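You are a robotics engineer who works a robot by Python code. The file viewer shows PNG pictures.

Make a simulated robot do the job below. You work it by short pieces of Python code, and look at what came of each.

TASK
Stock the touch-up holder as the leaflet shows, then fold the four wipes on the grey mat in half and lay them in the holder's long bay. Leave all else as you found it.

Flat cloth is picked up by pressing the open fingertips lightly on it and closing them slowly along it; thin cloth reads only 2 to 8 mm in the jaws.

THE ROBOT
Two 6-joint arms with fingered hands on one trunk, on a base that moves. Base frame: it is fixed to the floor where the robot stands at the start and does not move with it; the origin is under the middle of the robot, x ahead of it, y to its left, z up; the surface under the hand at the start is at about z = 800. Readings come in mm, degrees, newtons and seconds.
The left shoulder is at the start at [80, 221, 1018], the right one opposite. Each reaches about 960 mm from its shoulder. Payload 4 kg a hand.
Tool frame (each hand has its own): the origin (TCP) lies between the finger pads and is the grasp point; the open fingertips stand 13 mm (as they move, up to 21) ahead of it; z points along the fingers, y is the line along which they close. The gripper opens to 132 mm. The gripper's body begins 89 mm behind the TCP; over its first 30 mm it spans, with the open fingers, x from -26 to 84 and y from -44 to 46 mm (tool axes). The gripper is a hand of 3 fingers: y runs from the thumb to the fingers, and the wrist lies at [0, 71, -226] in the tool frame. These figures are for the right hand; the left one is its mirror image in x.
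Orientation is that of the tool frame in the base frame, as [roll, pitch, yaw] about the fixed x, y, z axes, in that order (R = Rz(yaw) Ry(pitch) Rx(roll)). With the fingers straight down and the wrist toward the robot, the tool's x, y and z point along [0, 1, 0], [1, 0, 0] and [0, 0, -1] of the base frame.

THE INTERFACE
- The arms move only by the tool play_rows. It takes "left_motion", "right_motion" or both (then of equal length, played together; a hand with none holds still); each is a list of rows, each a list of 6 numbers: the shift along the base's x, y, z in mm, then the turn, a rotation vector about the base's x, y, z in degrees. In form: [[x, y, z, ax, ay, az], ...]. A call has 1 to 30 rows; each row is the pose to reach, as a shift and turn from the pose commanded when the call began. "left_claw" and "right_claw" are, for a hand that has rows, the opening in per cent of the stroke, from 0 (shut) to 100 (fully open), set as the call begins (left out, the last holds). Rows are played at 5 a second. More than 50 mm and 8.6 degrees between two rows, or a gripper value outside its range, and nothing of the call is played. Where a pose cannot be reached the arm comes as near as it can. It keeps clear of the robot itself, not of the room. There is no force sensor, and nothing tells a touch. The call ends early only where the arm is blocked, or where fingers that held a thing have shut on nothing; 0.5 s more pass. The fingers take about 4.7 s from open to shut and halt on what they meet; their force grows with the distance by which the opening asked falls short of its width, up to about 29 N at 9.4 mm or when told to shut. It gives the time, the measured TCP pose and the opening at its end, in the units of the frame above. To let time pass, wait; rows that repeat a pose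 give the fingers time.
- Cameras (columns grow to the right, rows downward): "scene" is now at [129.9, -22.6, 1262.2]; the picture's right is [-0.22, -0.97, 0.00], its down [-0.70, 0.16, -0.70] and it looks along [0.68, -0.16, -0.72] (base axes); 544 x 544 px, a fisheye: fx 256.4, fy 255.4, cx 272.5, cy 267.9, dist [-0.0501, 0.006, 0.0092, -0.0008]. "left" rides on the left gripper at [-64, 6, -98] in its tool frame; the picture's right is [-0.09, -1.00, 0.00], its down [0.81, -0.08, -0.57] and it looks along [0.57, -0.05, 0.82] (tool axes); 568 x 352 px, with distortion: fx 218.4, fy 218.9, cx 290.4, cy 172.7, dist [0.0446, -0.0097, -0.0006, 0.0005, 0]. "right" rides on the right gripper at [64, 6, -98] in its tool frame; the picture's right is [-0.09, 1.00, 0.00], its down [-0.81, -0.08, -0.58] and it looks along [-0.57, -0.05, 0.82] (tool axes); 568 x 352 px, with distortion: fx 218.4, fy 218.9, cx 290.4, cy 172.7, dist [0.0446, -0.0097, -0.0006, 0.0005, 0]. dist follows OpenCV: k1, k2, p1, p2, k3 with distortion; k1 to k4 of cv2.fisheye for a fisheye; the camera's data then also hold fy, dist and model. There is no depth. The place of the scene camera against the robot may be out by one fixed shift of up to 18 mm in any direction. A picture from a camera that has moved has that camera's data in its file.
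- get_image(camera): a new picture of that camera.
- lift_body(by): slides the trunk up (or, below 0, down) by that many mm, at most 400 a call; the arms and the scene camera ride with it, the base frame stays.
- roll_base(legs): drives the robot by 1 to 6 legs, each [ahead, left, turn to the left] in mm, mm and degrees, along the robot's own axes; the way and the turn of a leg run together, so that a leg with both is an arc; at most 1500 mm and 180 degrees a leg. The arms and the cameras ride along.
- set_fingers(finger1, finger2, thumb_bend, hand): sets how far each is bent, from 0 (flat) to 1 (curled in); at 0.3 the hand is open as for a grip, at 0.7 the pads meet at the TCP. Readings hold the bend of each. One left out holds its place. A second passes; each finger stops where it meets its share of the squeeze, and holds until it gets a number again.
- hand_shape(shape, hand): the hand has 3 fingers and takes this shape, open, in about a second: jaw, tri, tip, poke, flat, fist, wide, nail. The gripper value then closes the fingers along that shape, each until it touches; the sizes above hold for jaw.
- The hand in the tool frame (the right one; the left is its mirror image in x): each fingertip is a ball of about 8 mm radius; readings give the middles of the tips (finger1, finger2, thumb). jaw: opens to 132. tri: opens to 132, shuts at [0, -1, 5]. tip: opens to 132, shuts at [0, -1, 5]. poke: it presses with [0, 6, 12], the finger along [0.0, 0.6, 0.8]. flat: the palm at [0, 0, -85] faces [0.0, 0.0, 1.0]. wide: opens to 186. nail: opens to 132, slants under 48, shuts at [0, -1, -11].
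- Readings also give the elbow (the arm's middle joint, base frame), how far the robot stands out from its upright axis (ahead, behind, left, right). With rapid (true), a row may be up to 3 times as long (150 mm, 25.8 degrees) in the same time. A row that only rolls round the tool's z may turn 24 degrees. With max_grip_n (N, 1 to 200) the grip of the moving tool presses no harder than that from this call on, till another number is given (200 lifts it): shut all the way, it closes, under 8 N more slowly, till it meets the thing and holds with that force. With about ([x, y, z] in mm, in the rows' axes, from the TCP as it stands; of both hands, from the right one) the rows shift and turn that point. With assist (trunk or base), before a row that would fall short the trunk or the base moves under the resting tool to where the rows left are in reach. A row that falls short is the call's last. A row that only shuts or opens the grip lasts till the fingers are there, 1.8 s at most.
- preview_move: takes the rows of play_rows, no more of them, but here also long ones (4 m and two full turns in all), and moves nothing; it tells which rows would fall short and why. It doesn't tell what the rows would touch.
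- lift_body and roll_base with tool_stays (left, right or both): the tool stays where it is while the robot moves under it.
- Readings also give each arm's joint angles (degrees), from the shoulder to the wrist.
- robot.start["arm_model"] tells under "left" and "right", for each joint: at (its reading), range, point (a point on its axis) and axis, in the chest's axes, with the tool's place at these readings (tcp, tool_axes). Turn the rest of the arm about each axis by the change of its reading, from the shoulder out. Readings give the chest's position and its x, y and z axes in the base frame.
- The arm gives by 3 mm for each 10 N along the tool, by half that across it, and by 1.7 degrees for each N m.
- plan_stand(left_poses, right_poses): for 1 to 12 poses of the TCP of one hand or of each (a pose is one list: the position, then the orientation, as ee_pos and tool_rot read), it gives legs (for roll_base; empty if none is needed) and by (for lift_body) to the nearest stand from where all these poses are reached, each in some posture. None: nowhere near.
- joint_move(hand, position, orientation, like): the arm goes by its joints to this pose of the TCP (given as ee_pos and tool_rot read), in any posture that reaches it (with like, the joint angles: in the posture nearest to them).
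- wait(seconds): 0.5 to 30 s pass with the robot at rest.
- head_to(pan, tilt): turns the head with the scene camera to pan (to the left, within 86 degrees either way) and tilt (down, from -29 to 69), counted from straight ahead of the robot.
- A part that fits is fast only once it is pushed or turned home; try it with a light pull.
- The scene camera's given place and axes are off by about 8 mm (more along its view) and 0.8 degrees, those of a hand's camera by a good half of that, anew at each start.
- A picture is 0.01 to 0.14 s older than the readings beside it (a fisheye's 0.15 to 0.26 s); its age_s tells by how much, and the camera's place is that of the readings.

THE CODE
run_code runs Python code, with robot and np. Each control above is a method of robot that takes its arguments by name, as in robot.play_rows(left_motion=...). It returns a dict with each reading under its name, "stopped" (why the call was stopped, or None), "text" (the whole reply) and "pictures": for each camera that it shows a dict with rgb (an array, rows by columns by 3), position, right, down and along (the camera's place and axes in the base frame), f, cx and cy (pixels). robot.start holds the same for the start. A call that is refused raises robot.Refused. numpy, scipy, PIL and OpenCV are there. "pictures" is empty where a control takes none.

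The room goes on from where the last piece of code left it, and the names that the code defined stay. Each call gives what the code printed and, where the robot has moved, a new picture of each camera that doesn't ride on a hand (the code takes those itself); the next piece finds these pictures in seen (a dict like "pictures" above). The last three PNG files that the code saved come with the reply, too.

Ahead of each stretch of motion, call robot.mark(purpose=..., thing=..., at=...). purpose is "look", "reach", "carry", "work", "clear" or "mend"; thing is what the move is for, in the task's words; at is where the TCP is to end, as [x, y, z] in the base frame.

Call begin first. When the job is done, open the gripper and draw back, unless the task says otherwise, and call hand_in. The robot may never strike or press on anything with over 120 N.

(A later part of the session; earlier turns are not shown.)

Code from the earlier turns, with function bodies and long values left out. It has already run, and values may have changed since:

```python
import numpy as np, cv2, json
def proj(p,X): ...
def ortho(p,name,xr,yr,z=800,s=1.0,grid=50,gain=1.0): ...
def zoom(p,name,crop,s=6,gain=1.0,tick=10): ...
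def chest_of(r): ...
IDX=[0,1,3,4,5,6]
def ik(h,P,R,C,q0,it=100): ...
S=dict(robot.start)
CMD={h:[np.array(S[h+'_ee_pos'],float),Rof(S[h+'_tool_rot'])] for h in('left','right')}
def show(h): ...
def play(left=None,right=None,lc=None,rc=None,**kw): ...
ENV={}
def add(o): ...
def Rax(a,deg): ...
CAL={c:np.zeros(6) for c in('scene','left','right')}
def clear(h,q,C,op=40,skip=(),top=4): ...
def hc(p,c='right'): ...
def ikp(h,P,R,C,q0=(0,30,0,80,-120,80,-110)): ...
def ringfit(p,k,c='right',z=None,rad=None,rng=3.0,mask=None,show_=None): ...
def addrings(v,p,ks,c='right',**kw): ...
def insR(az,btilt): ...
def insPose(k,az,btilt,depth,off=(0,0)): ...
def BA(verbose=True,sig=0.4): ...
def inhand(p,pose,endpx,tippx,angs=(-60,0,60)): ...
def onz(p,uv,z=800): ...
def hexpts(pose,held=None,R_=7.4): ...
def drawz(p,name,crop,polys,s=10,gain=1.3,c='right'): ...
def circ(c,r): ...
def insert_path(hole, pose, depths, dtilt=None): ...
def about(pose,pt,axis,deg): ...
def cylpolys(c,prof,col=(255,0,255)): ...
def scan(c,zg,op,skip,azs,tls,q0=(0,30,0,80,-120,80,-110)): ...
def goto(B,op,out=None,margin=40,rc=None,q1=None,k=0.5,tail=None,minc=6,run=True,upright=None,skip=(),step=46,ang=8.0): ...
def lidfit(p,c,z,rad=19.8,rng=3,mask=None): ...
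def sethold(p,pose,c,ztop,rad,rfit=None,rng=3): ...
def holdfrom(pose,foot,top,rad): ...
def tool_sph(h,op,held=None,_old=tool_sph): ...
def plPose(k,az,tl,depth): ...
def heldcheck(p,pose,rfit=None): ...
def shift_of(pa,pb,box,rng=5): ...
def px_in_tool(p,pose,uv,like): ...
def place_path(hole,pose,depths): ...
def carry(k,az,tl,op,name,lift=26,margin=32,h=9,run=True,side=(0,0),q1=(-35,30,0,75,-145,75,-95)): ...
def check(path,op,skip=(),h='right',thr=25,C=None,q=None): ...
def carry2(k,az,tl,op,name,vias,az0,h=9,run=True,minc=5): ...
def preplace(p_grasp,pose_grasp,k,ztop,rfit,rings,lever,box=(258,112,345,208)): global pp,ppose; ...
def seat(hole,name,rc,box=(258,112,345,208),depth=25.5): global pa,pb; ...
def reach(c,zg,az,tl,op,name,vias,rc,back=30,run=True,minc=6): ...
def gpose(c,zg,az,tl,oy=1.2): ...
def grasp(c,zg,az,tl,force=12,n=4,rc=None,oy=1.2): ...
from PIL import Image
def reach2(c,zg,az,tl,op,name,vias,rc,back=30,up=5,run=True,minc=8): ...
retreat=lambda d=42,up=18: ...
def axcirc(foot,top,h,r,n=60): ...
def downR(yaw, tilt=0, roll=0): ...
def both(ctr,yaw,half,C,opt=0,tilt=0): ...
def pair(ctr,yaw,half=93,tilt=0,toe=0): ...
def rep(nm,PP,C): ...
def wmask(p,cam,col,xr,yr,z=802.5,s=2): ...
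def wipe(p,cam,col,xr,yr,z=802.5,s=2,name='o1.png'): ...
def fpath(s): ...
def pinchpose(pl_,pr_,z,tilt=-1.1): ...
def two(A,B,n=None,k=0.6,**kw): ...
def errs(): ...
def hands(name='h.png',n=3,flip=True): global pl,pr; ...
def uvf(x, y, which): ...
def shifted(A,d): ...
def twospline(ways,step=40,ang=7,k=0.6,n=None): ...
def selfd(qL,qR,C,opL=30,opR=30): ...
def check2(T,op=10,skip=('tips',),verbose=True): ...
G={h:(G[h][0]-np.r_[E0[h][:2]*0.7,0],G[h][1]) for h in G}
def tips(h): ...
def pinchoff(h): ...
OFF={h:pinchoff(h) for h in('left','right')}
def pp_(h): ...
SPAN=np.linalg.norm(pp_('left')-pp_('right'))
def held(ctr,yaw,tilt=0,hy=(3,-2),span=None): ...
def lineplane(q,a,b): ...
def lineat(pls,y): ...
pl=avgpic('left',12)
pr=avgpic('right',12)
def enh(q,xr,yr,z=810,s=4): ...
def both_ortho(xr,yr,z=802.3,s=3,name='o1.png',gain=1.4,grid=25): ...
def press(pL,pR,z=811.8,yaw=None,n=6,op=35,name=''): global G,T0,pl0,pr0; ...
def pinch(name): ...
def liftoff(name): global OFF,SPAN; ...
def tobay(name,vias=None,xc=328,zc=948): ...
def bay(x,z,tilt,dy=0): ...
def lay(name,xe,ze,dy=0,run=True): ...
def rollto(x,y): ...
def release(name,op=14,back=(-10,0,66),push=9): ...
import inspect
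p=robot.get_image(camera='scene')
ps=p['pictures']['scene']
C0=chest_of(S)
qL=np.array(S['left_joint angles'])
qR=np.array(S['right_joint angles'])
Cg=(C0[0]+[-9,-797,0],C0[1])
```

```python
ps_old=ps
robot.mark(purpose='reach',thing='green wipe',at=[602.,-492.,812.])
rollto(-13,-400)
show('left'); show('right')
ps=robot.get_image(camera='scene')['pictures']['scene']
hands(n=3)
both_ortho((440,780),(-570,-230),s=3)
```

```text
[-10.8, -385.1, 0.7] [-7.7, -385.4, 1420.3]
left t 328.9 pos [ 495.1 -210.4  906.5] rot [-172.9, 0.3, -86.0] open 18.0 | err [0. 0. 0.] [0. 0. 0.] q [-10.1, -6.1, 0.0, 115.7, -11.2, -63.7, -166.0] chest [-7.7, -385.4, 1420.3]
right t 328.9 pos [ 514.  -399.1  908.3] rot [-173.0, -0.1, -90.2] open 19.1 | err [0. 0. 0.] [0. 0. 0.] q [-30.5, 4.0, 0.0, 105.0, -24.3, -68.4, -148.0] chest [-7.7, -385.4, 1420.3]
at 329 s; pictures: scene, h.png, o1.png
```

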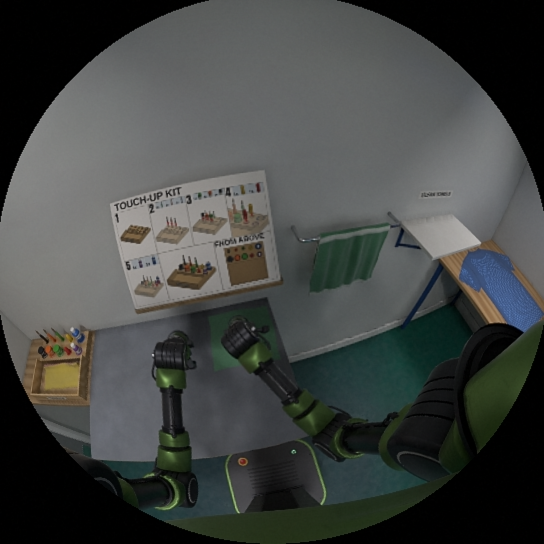

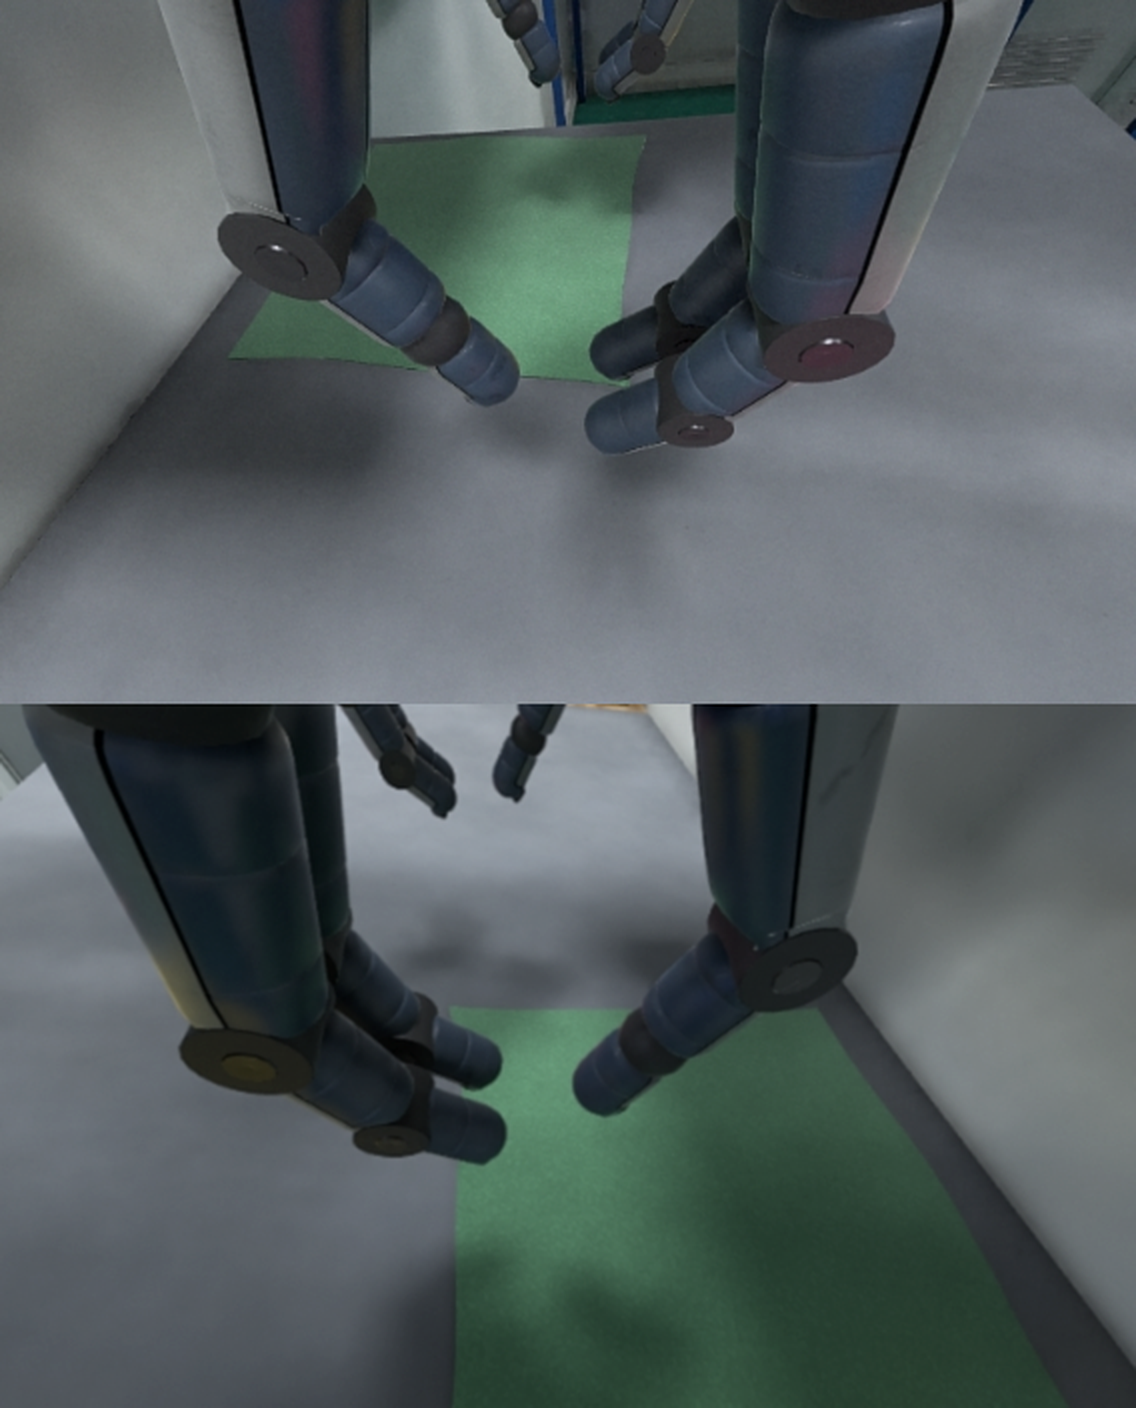

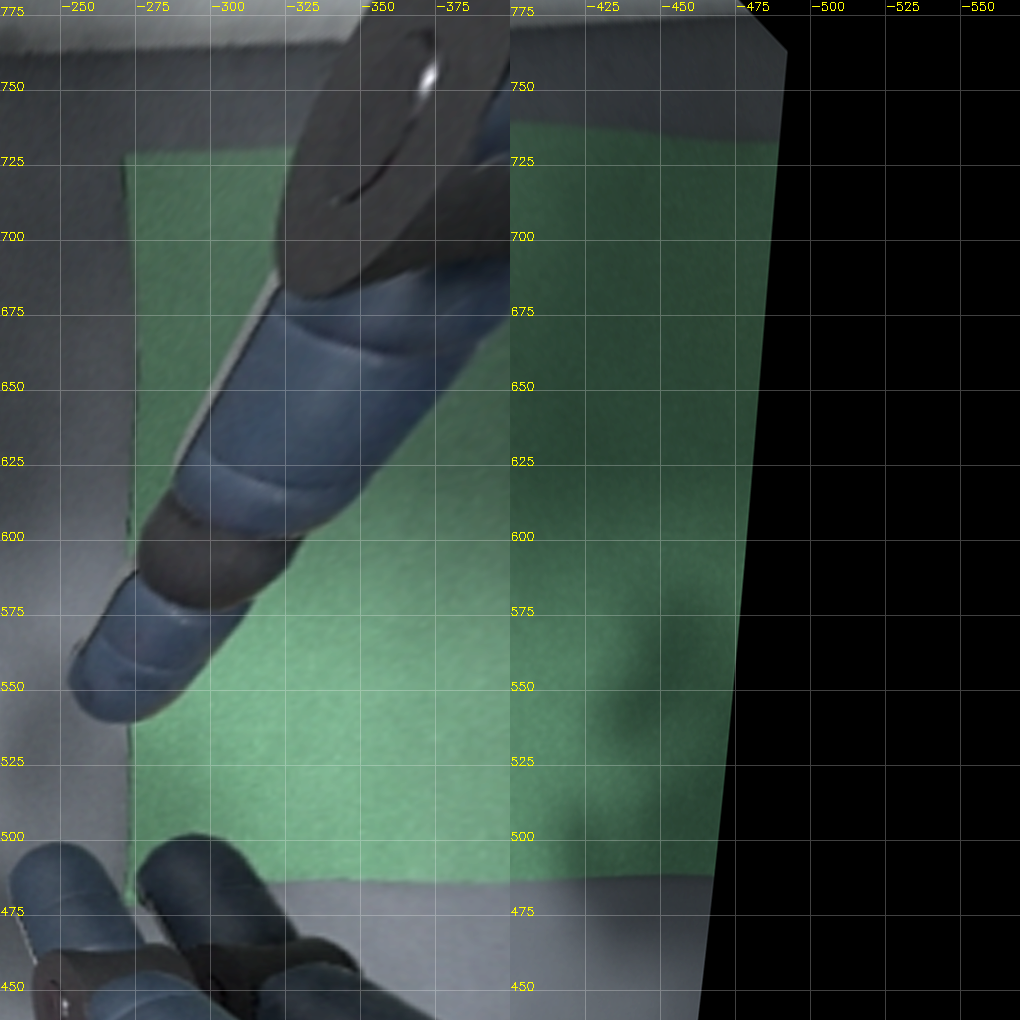

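```python
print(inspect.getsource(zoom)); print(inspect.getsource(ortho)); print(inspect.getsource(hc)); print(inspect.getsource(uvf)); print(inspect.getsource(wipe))
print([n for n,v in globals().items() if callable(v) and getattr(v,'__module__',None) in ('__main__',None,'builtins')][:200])
ortho(hc(pl,'left'),'o2.png',(440,780),(-570,-230),z=802.3,s=3,grid=25,gain=1.4)
ortho(hc(pr,'right'),'o3.png',(440,780),(-570,-230),z=802.3,s=3,grid=25,gain=1.6)
```

```text
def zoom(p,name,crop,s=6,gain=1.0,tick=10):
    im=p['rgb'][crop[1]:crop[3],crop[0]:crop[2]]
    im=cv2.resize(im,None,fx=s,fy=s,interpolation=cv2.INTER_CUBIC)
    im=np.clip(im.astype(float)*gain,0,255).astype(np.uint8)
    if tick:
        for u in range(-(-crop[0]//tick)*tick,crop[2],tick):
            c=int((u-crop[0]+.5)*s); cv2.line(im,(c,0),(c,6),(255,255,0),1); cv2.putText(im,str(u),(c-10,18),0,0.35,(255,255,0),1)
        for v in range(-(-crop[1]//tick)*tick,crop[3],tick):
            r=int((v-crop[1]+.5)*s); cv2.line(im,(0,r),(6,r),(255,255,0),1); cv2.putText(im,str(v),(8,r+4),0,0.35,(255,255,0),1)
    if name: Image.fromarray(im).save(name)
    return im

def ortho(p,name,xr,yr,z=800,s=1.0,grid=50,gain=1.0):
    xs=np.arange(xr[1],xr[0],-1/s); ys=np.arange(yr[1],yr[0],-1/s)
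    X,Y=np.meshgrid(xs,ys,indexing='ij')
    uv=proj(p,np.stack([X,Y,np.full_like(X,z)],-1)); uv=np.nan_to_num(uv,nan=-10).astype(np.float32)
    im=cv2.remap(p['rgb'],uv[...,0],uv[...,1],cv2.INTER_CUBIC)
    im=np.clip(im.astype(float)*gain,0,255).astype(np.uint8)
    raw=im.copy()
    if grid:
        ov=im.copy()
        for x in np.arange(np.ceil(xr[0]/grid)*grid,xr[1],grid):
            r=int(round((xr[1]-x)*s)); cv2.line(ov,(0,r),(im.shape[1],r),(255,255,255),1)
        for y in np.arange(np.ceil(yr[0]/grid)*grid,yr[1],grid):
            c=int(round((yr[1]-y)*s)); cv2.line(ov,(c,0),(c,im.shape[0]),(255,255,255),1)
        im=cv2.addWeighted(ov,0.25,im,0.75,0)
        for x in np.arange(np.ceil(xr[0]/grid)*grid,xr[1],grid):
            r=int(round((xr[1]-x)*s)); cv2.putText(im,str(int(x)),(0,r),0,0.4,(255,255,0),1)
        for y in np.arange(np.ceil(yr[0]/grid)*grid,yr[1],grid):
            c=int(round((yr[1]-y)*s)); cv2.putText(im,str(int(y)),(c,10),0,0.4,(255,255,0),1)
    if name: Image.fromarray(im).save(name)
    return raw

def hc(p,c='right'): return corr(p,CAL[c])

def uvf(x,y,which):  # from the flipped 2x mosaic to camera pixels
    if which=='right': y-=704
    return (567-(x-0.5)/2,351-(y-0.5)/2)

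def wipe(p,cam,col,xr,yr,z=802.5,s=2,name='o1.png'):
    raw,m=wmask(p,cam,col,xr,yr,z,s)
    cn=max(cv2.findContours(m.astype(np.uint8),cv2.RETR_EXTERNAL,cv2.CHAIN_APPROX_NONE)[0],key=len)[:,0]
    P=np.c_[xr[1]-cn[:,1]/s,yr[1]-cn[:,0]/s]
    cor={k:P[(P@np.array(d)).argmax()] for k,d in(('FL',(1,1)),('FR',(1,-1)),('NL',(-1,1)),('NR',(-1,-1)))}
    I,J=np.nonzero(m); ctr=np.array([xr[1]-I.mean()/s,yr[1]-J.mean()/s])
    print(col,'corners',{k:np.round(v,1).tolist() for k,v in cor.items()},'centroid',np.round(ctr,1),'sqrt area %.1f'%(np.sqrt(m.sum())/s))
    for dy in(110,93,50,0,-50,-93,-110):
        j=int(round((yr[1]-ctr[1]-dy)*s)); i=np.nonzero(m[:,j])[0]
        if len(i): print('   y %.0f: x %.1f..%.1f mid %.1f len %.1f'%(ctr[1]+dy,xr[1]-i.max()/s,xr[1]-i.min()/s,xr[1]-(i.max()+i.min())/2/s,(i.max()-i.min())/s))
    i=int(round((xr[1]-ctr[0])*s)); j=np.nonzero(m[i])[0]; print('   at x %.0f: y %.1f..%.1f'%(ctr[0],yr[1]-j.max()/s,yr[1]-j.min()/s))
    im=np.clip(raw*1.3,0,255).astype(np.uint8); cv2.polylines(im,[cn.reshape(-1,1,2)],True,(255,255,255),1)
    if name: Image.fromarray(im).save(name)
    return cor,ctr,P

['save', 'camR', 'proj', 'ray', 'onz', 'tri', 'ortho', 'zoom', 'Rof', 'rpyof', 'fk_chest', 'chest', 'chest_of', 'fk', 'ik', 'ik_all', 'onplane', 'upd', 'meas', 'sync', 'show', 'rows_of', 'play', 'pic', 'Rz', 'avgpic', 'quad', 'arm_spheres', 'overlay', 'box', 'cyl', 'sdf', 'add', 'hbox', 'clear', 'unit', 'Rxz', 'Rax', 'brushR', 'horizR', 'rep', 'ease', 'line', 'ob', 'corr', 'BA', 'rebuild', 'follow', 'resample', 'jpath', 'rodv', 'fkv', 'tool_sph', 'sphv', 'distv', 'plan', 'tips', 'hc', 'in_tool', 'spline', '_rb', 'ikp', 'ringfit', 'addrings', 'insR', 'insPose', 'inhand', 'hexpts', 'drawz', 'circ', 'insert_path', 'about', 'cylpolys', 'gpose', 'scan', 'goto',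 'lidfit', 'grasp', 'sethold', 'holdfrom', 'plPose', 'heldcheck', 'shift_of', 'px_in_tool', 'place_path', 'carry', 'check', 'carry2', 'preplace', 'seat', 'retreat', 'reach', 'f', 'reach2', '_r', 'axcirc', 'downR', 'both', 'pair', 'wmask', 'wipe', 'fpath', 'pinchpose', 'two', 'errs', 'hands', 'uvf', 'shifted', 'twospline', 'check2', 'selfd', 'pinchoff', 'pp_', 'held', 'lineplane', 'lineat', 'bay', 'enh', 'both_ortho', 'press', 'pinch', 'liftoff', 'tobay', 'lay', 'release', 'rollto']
at 329 s; pictures: o2.png, o3.png
```

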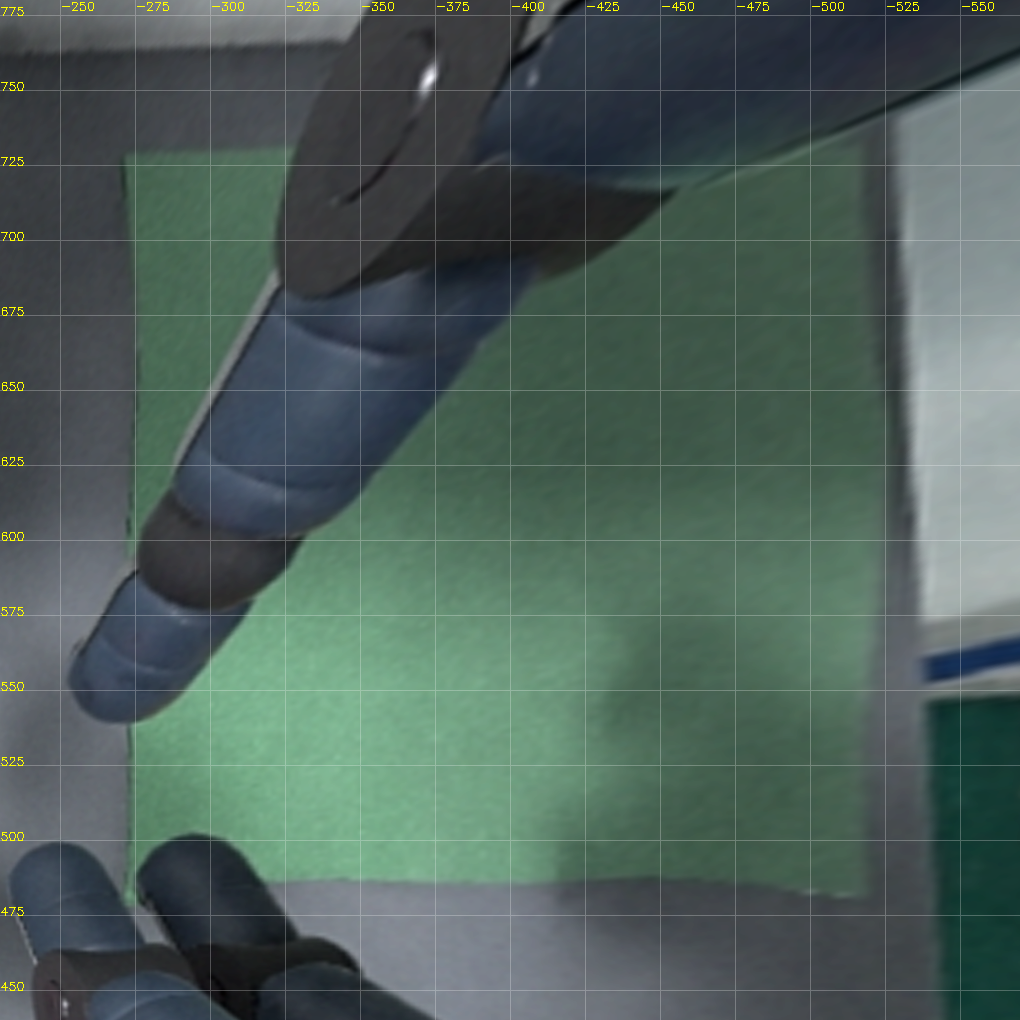

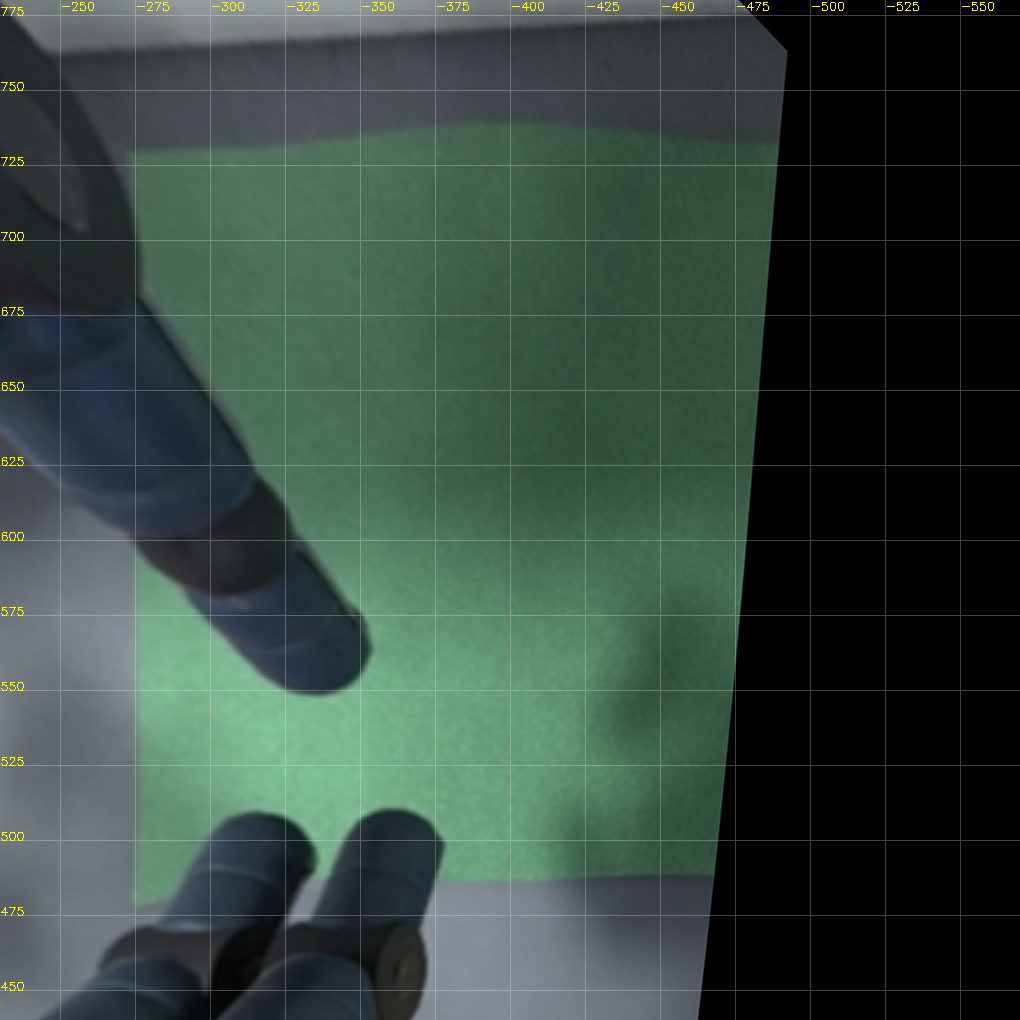

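```python
print(CAL.keys())
a=zoom(ps,None,(120,260,300,330),s=6,gain=1.3)
b=zoom(ps_old,None,(340,215,480,285),s=6,gain=1.3)
_,_,c_,hs,Rs=ENV['shelf']
E=[c_+Rs@(hs*[-1,1,-1]),c_+Rs@(hs*[-1,-1,-1]),c_+Rs@(hs*[1,1,-1])]
print(np.round(E))
for p_,im,cr in((ps,a,(120,260)),(ps_old,b,(340,215))):
    for e in E:
        u=proj(hc(p_,'scene'),e); print(u); cv2.circle(im,(int((u[0]-cr[0]+.5)*6),int((u[1]-cr[1]+.5)*6)),4,(255,0,0),1)
W=np.zeros((840,1080,3),np.uint8); W[:420]=a; W[420:,:840]=b
Image.fromarray(W).save('z.png')
```

```text
dict_keys(['scene', 'left', 'right'])
[[ 548. -109. 1121.]
 [ 573. -585. 1121.]
 [ 767.  -97. 1121.]]
[136.8 313.4]
[296.5 280.5]
[142.3 262. ]
[386.4 268.8]
[463.8 245.2]
[353.9 228.3]
at 329 s; pictures: z.png
```

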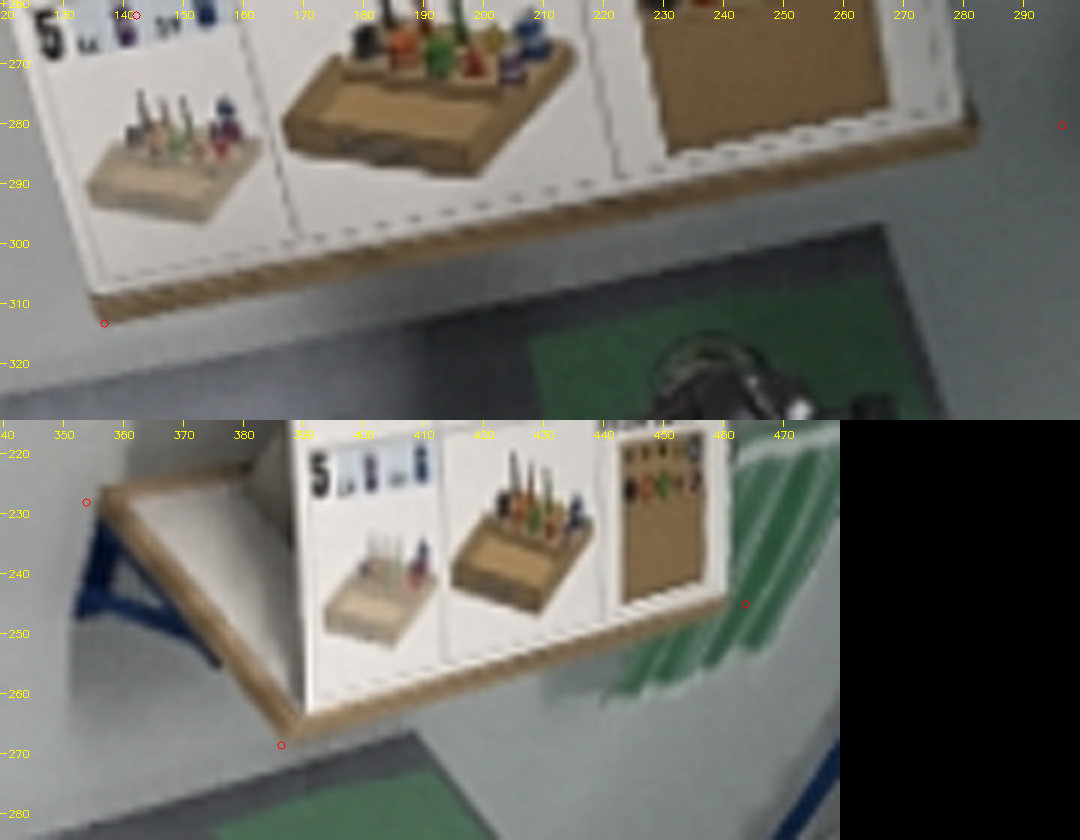

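```python
A={h:CMD[h] for h in('left','right')}
via=pair((542,-362,862),1.5,half=93,tilt=5,toe=1)
end=pair((597,-398.7,828),0.3,half=91.5,tilt=1,toe=0.3)
T=twospline([A,via,end],step=30,k=0.7)
print(np.round([p for p,R in T['left']]).tolist())
ok=check2(T,op=46,skip=('tips',)); print(ok)
C=chest_of(S)
for h in T:
    q=np.array(S[h+'_joint angles'],float); o=[]
    for p_,R_ in T[h]:
        q,e=ik(h,p_,R_,C,q); o.append(clear(h,q,C,46,('tips','mat'),1)[0][0])
    print(h,o)
```

```text
[[500.0, -218.0, 901.0], [508.0, -231.0, 891.0], [521.0, -248.0, 878.0], [537.0, -266.0, 864.0], [555.0, -282.0, 851.0], [574.0, -294.0, 840.0], [588.0, -302.0, 832.0], [597.0, -307.0, 828.0]]
left 8 rows; near: [] qmin [ -18.   -5.   79.  -15.  -63. -165.] qmax [ -11.   15.  114.  -12.  -55. -158.] ikerr 0.0
right 8 rows; near: [] qmin [ -29.    3.   82.  -23.  -67. -162.] qmax [ -14.   13.  104.  -11.  -55. -149.] ikerr 0.0
self (52, 'wrist', 'wrist')
preview ok
True
left [76, 77, 75, 70, 53, 39, 32, 30]
right [70, 74, 75, 74, 60, 47, 40, 37]
at 329 s; pictures: scene
```

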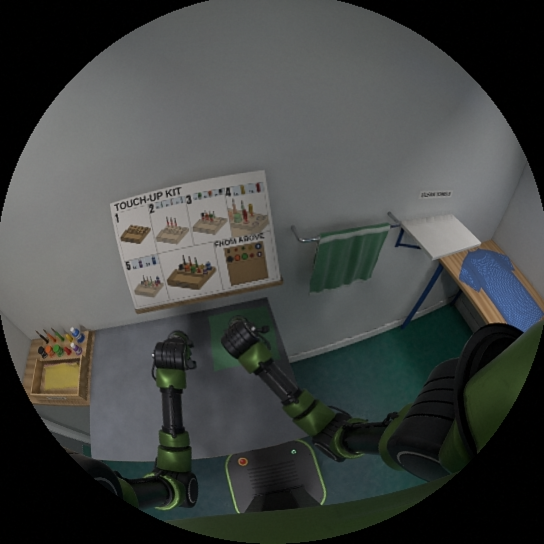

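```python
robot.mark(purpose='reach',thing='green wipe',at=list(map(float,T['right'][-1][0])))
r=play(left=T['left'],right=T['right'],lc=36,rc=36); show('left'); show('right')
hands(n=3)
ortho(hc(pl,'left'),'o2.png',(440,780),(-570,-230),z=802.3,s=3,grid=25,gain=1.6)
ortho(hc(pr,'right'),'o3.png',(440,780),(-570,-230),z=802.3,s=3,grid=25,gain=1.6)
```

```text
left t 331.2 pos [ 596.4 -308.9  828.1] rot [-179.0, 0.1, -89.6] open 46.8 | err [-0.1 -1.7  0.1] [ 0.1  0.  -0.2] q [-18.4, 14.5, 0.0, 79.7, -14.5, -55.3, -157.9] chest [-6.6, -387.3, 1420.3]
right t 331.2 pos [ 597.5 -491.7  828.1] rot [-179.1, 0.3, -90.0] open 47.2 | err [ 0.  -1.5  0.1] [0.3 0.1 0. ] q [-13.6, 12.5, 0.0, 82.4, -11.1, -55.2, -162.6] chest [-6.6, -387.3, 1420.3]
at 331 s; pictures: scene, h.png, o2.png, o3.png
```

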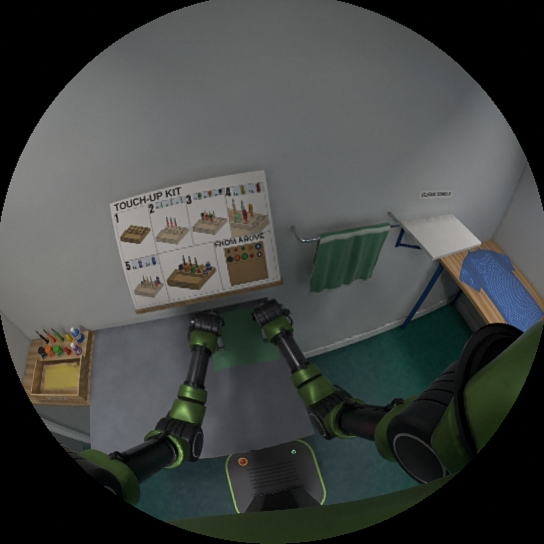

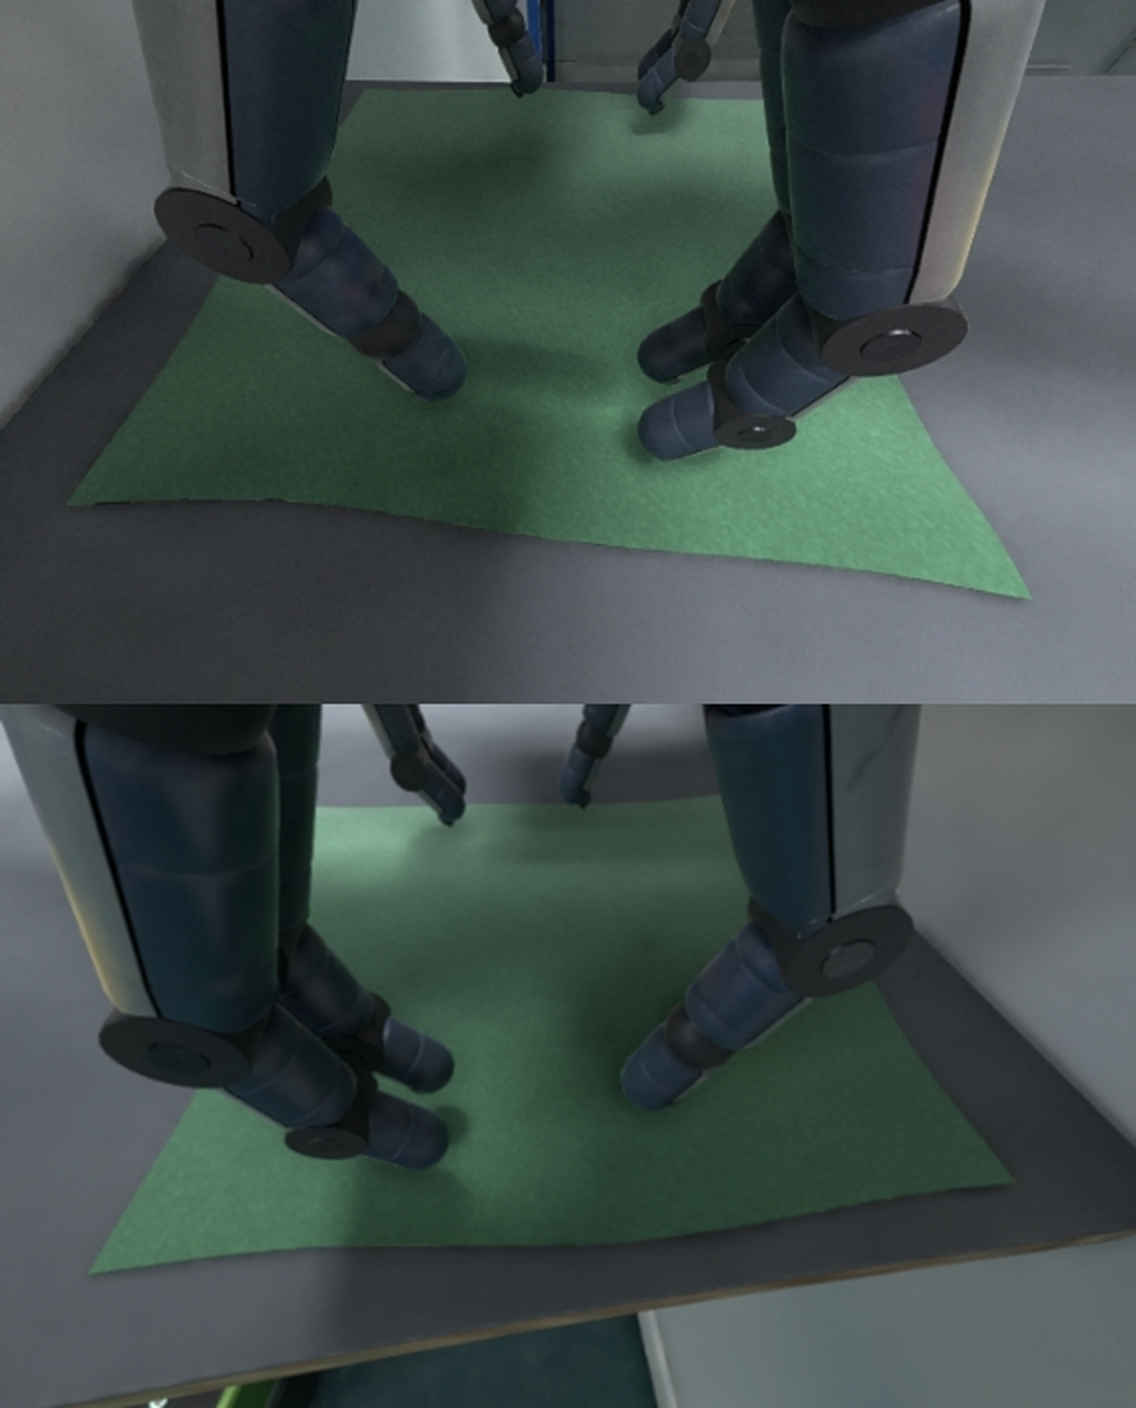

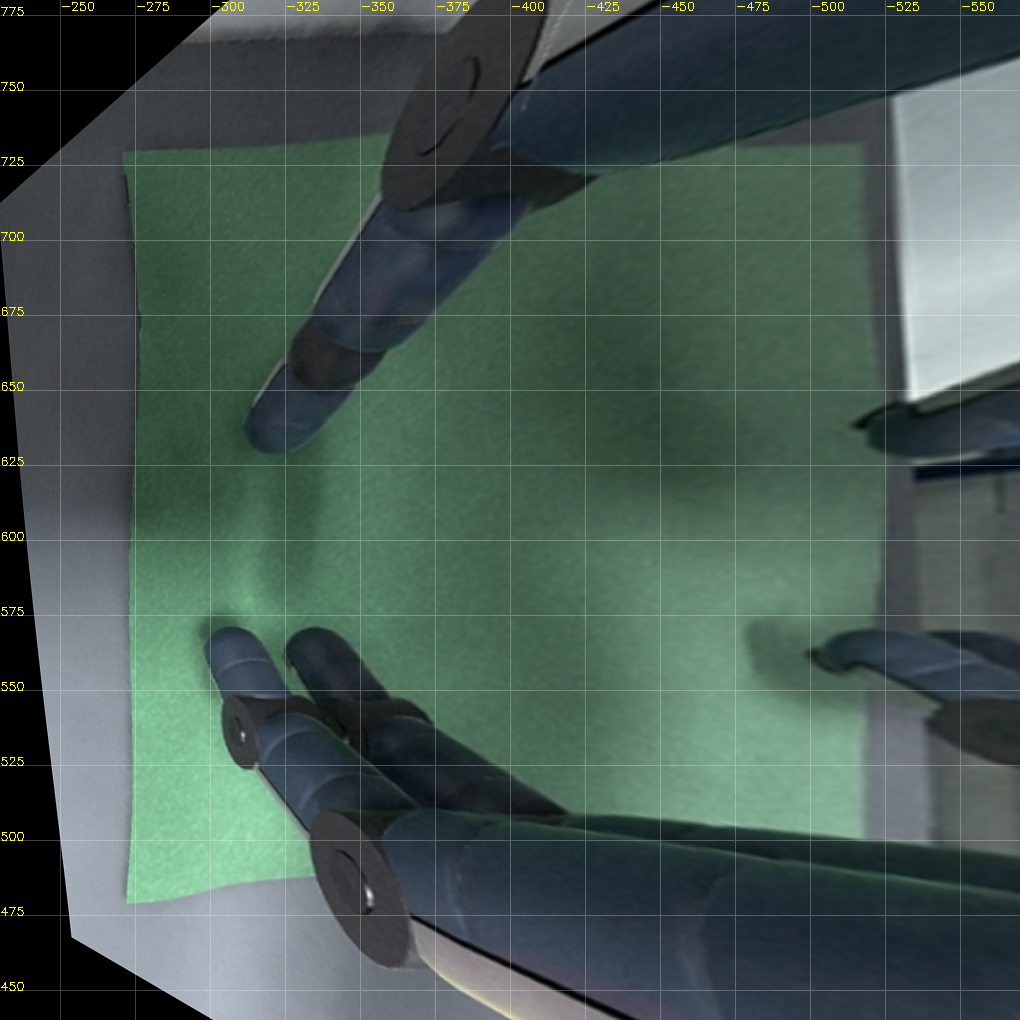

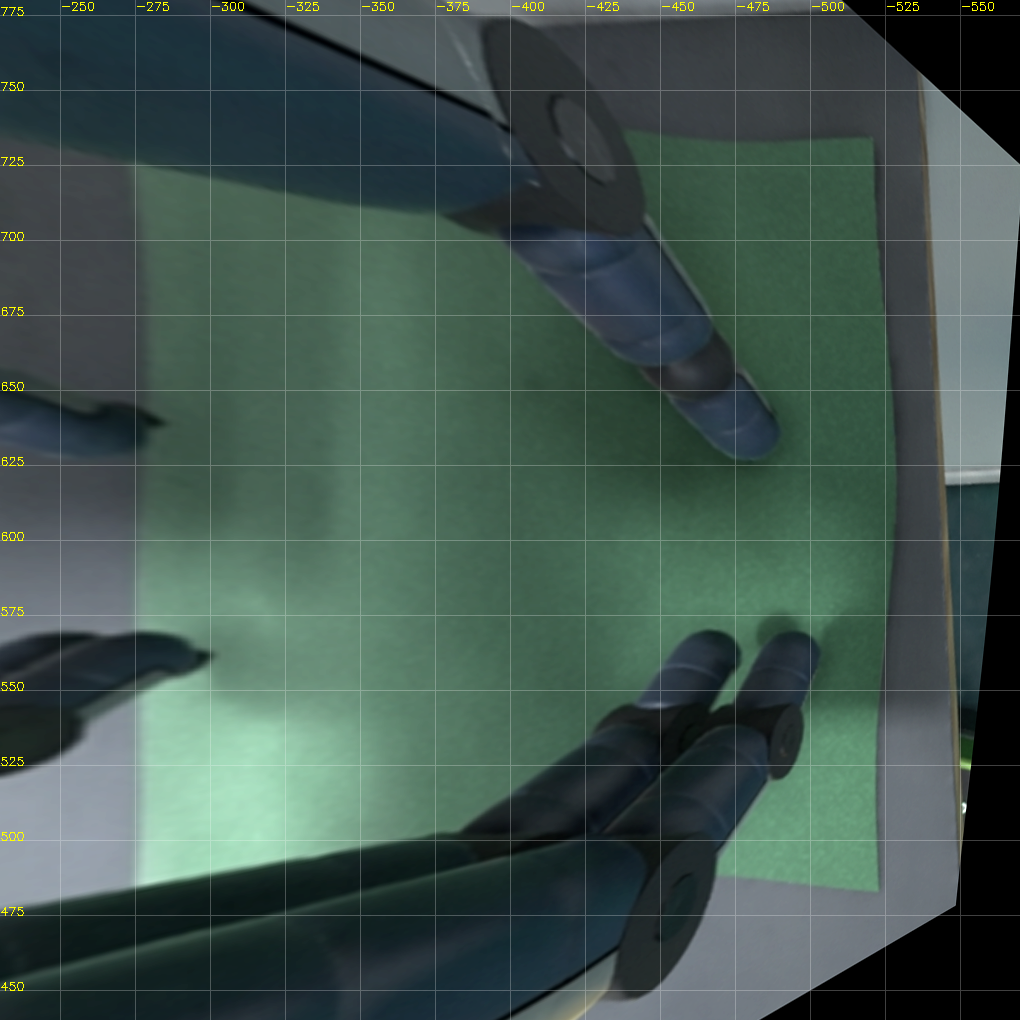

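```python
press((601.0,-307.0),(603.0,-494.0),name='green wipe',op=36,n=5)
```

```text
left 5 rows; near: [] qmin [ -18.   15.   75.  -14.  -55. -158.] qmax [ -18.   16.   79.  -14.  -53. -158.] ikerr 0.0
right 5 rows; near: [] qmin [ -14.   13.   78.  -12.  -55. -163.] qmax [ -13.   14.   82.  -11.  -53. -162.] ikerr 0.0
self (52, 'wrist', 'wrist')
preview ok
left t 332.6 pos [ 600.4 -307.3  814.4] rot [179.8, 0.3, -89.6] open 47.5 | err [-0.2 -1.5  2.6] [ 0.3  0.2 -0.2] q [-18.0, 16.2, 0.0, 75.1, -14.3, -53.8, -157.9] chest [-8.0, -387.1, 1420.5]
right t 332.6 pos [ 602.3 -493.4  814.7] rot [-179.9, 0.0, -89.5] open 48.2 | err [-0.2 -0.4  2.9] [ 0.  -0.1 -0.1] q [-13.2, 14.0, 0.0, 78.2, -10.8, -53.3, -163.2] chest [-8.0, -387.1, 1420.5]
{'left': array([[ 567.8, -295.4,  809.3],
       [ 570. , -319.6,  809.3],
       [ 633.5, -306.4,  810.3]]), 'right': array([[ 569.3, -505. ,  809.7],
       [ 569.7, -481.7,  810.2],
       [ 635.9, -493.6,  811. ]])}
at 333 s; pictures: scene
```

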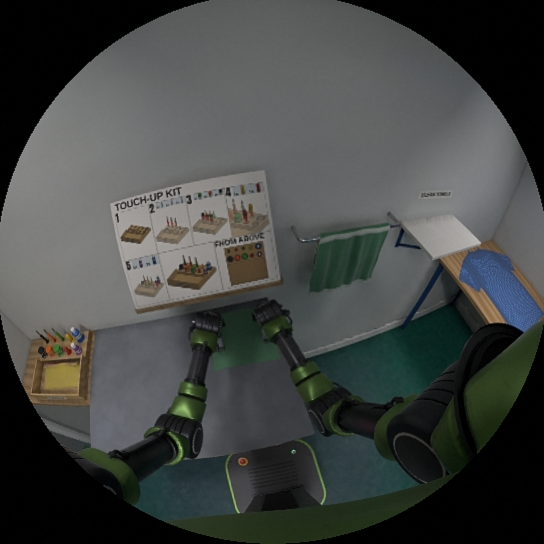

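```python
pinch('green wipe')
```

```text
STOPPED: stopped in row 1 (left hand): the held thing left the tool; the commanded pose is now the measured one
t: 335.8
left_ee_pos: [600.6, -307.4, 815.1]
left_tool_rot: [179.9, 0.3, -89.6]
left_opening: 0.0
left_shape: jaw
left_bend: [0.69, 0.71, 0.7]
left_fingertips: [[-12.0, 10.4, 4.9], [11.5, 3.7, 6.5], [-0.6, -6.0, 4.4]]
left_joint angles: [-18.0, 16.1, 0.0, 75.5, -14.2, -53.9, -158.0]
left_elbow: [201.0, -207.0, 1071.0]
right_ee_pos: [602.5, -494.4, 812.8]
right_tool_rot: [180.0, 0.0, -89.5]
right_opening: 8.3
right_shape: jaw
right_bend: [0.65, 0.65, 0.73]
right_fingertips: [[11.2, 18.0, 2.9], [-11.6, 18.0, 2.7], [-0.4, 8.9, -2.0]]
right_joint angles: [-13.0, 14.0, 0.0, 77.9, -10.6, -53.1, -163
left t 335.8 pos [ 600.6 -307.4  815.1] rot [179.9, 0.3, -89.6] open 0.0 | err [0. 0. 0.] [0. 0. 0.] q [-18.0, 16.1, 0.0, 75.5, -14.2, -53.9, -158.0] chest [-7.4, -387.3, 1420.4]
right t 335.8 pos [ 602.5 -494.4  812.8] rot [180.0, 0.0, -89.5] open 8.3 | err [0. 0. 0.] [0. 0. 0.] q [-13.0, 14.0, 0.0, 77.9, -10.6, -53.1, -163.3] chest [-7.4, -387.3, 1420.4]
[[ 590.1 -295.4  810.3]
 [ 597.  -318.9  808.5]
 [ 606.6 -306.7  810.7]] [[ 584.6 -505.8  809.9]
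 [ 584.4 -483.   810.1]
 [ 593.6 -494.1  814.8]] [[-12.0, 10.4, 4.9], [11.5, 3.7, 6.5], [-0.6, -6.0, 4.4]] [[11.2, 18.0, 2.9], [-11.6, 18.0, 2.7], [-0.4, 8.9, -2.0]]
at 336 s; pictures: scene, h.png
```

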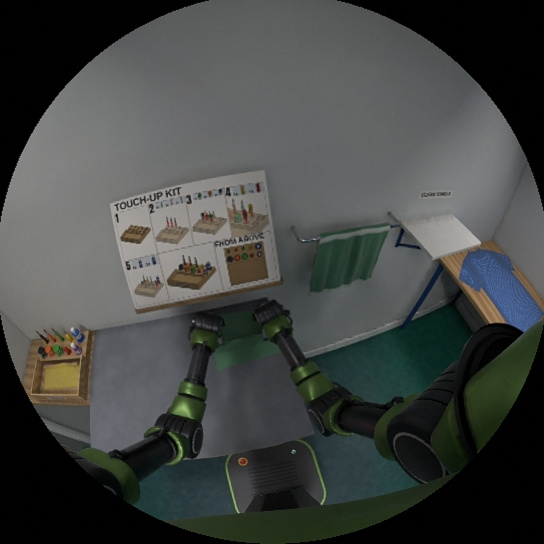

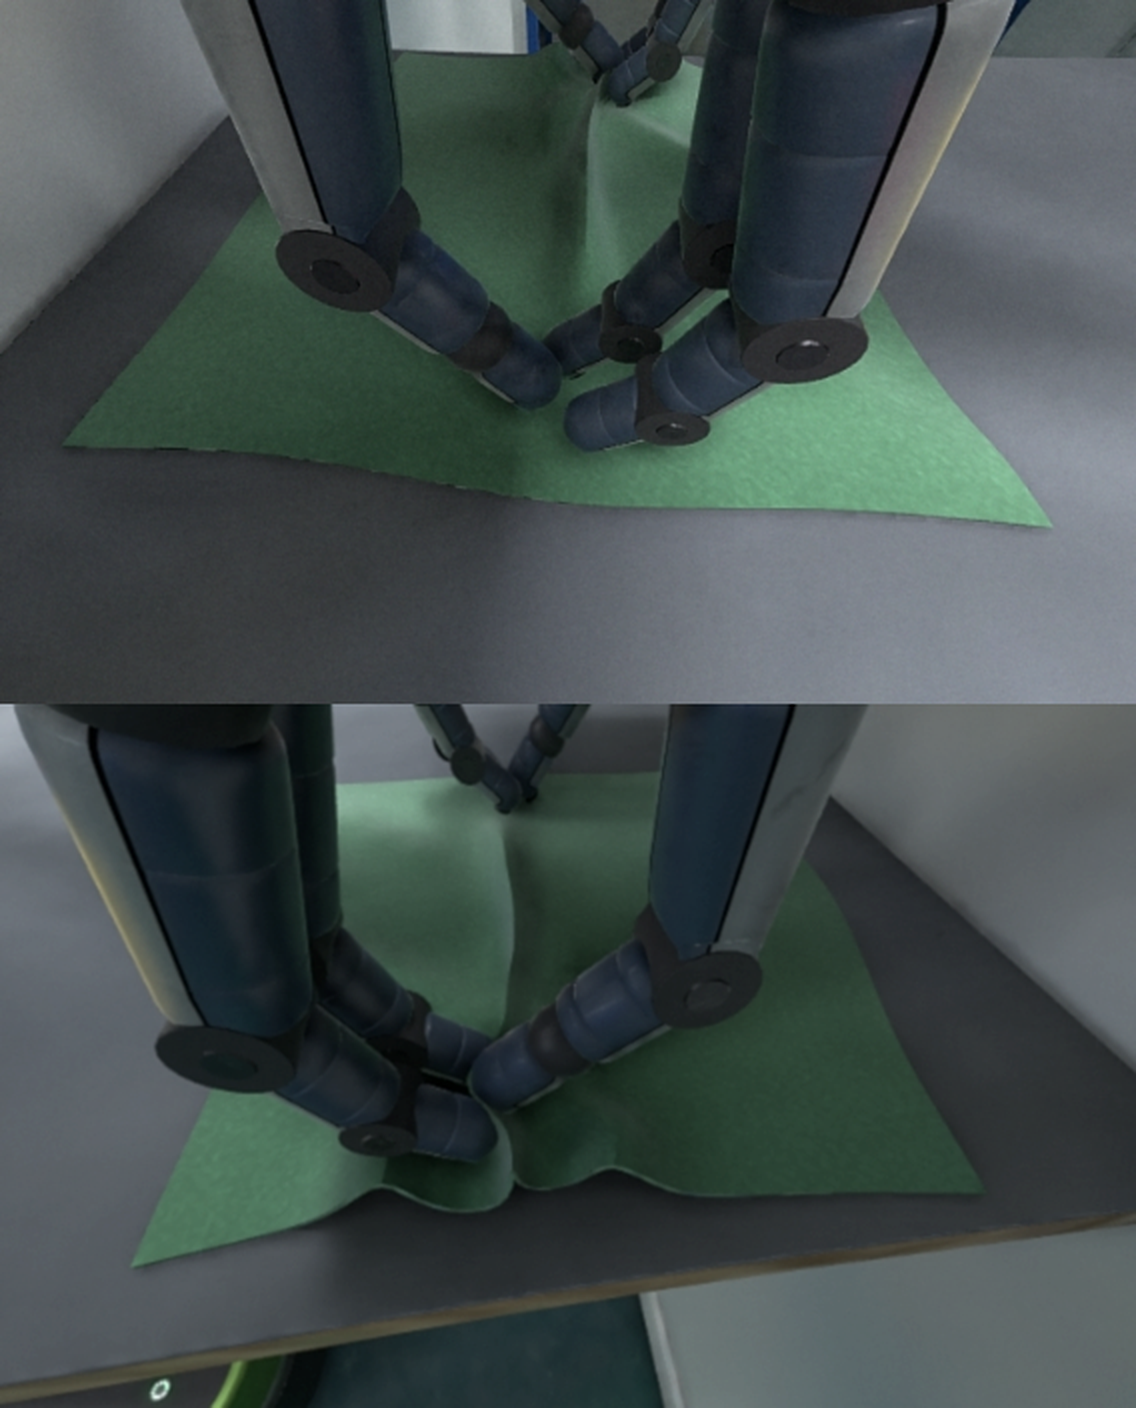

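```python
pL0,RL0=G['left']
robot.mark(purpose='mend',thing='green wipe',at=[598.,-310.,824.])
P=[(np.array([600.3,-307.5,818.]),RL0),(np.array([600.,-307.8,822.]),RL0),(np.array([599.5,-308.3,824.5]),RL0),(np.array([599.,-309.,826.]),RL0)]
print(check(P,46,('tips',),h='left'))
r=play(left=P,lc=36); show('left'); show('right')
hands(n=3)
both_ortho((460,760),(-550,-250),s=3,gain=1.7)
```

```text
left 4 rows; near: [] qmin [ -18.   16.   76.  -14.  -55. -158.] qmax [ -18.   16.   77.  -14.  -54. -158.] ikerr 0.0
(28, np.float64(0.02202372090731743))
left t 337.0 pos [ 599.9 -308.9  824.5] rot [179.8, 0.3, -89.6] open 47.9 | err [ 0.9  0.1 -1.5] [ 0.3  0.2 -0.2] q [-18.2, 15.9, 0.0, 77.4, -14.1, -55.6, -158.2] chest [-6.7, -387.3, 1420.3]
right t 337.0 pos [ 602.5 -494.3  812.8] rot [180.0, 0.0, -89.5] open 7.9 | err [0.  0.1 0. ] [0. 0. 0.] q [-13.1, 13.9, 0.0, 78.1, -10.7, -53.2, -163.3] chest [-6.7, -387.3, 1420.3]
at 337 s; pictures: scene, h.png, o1.png
```

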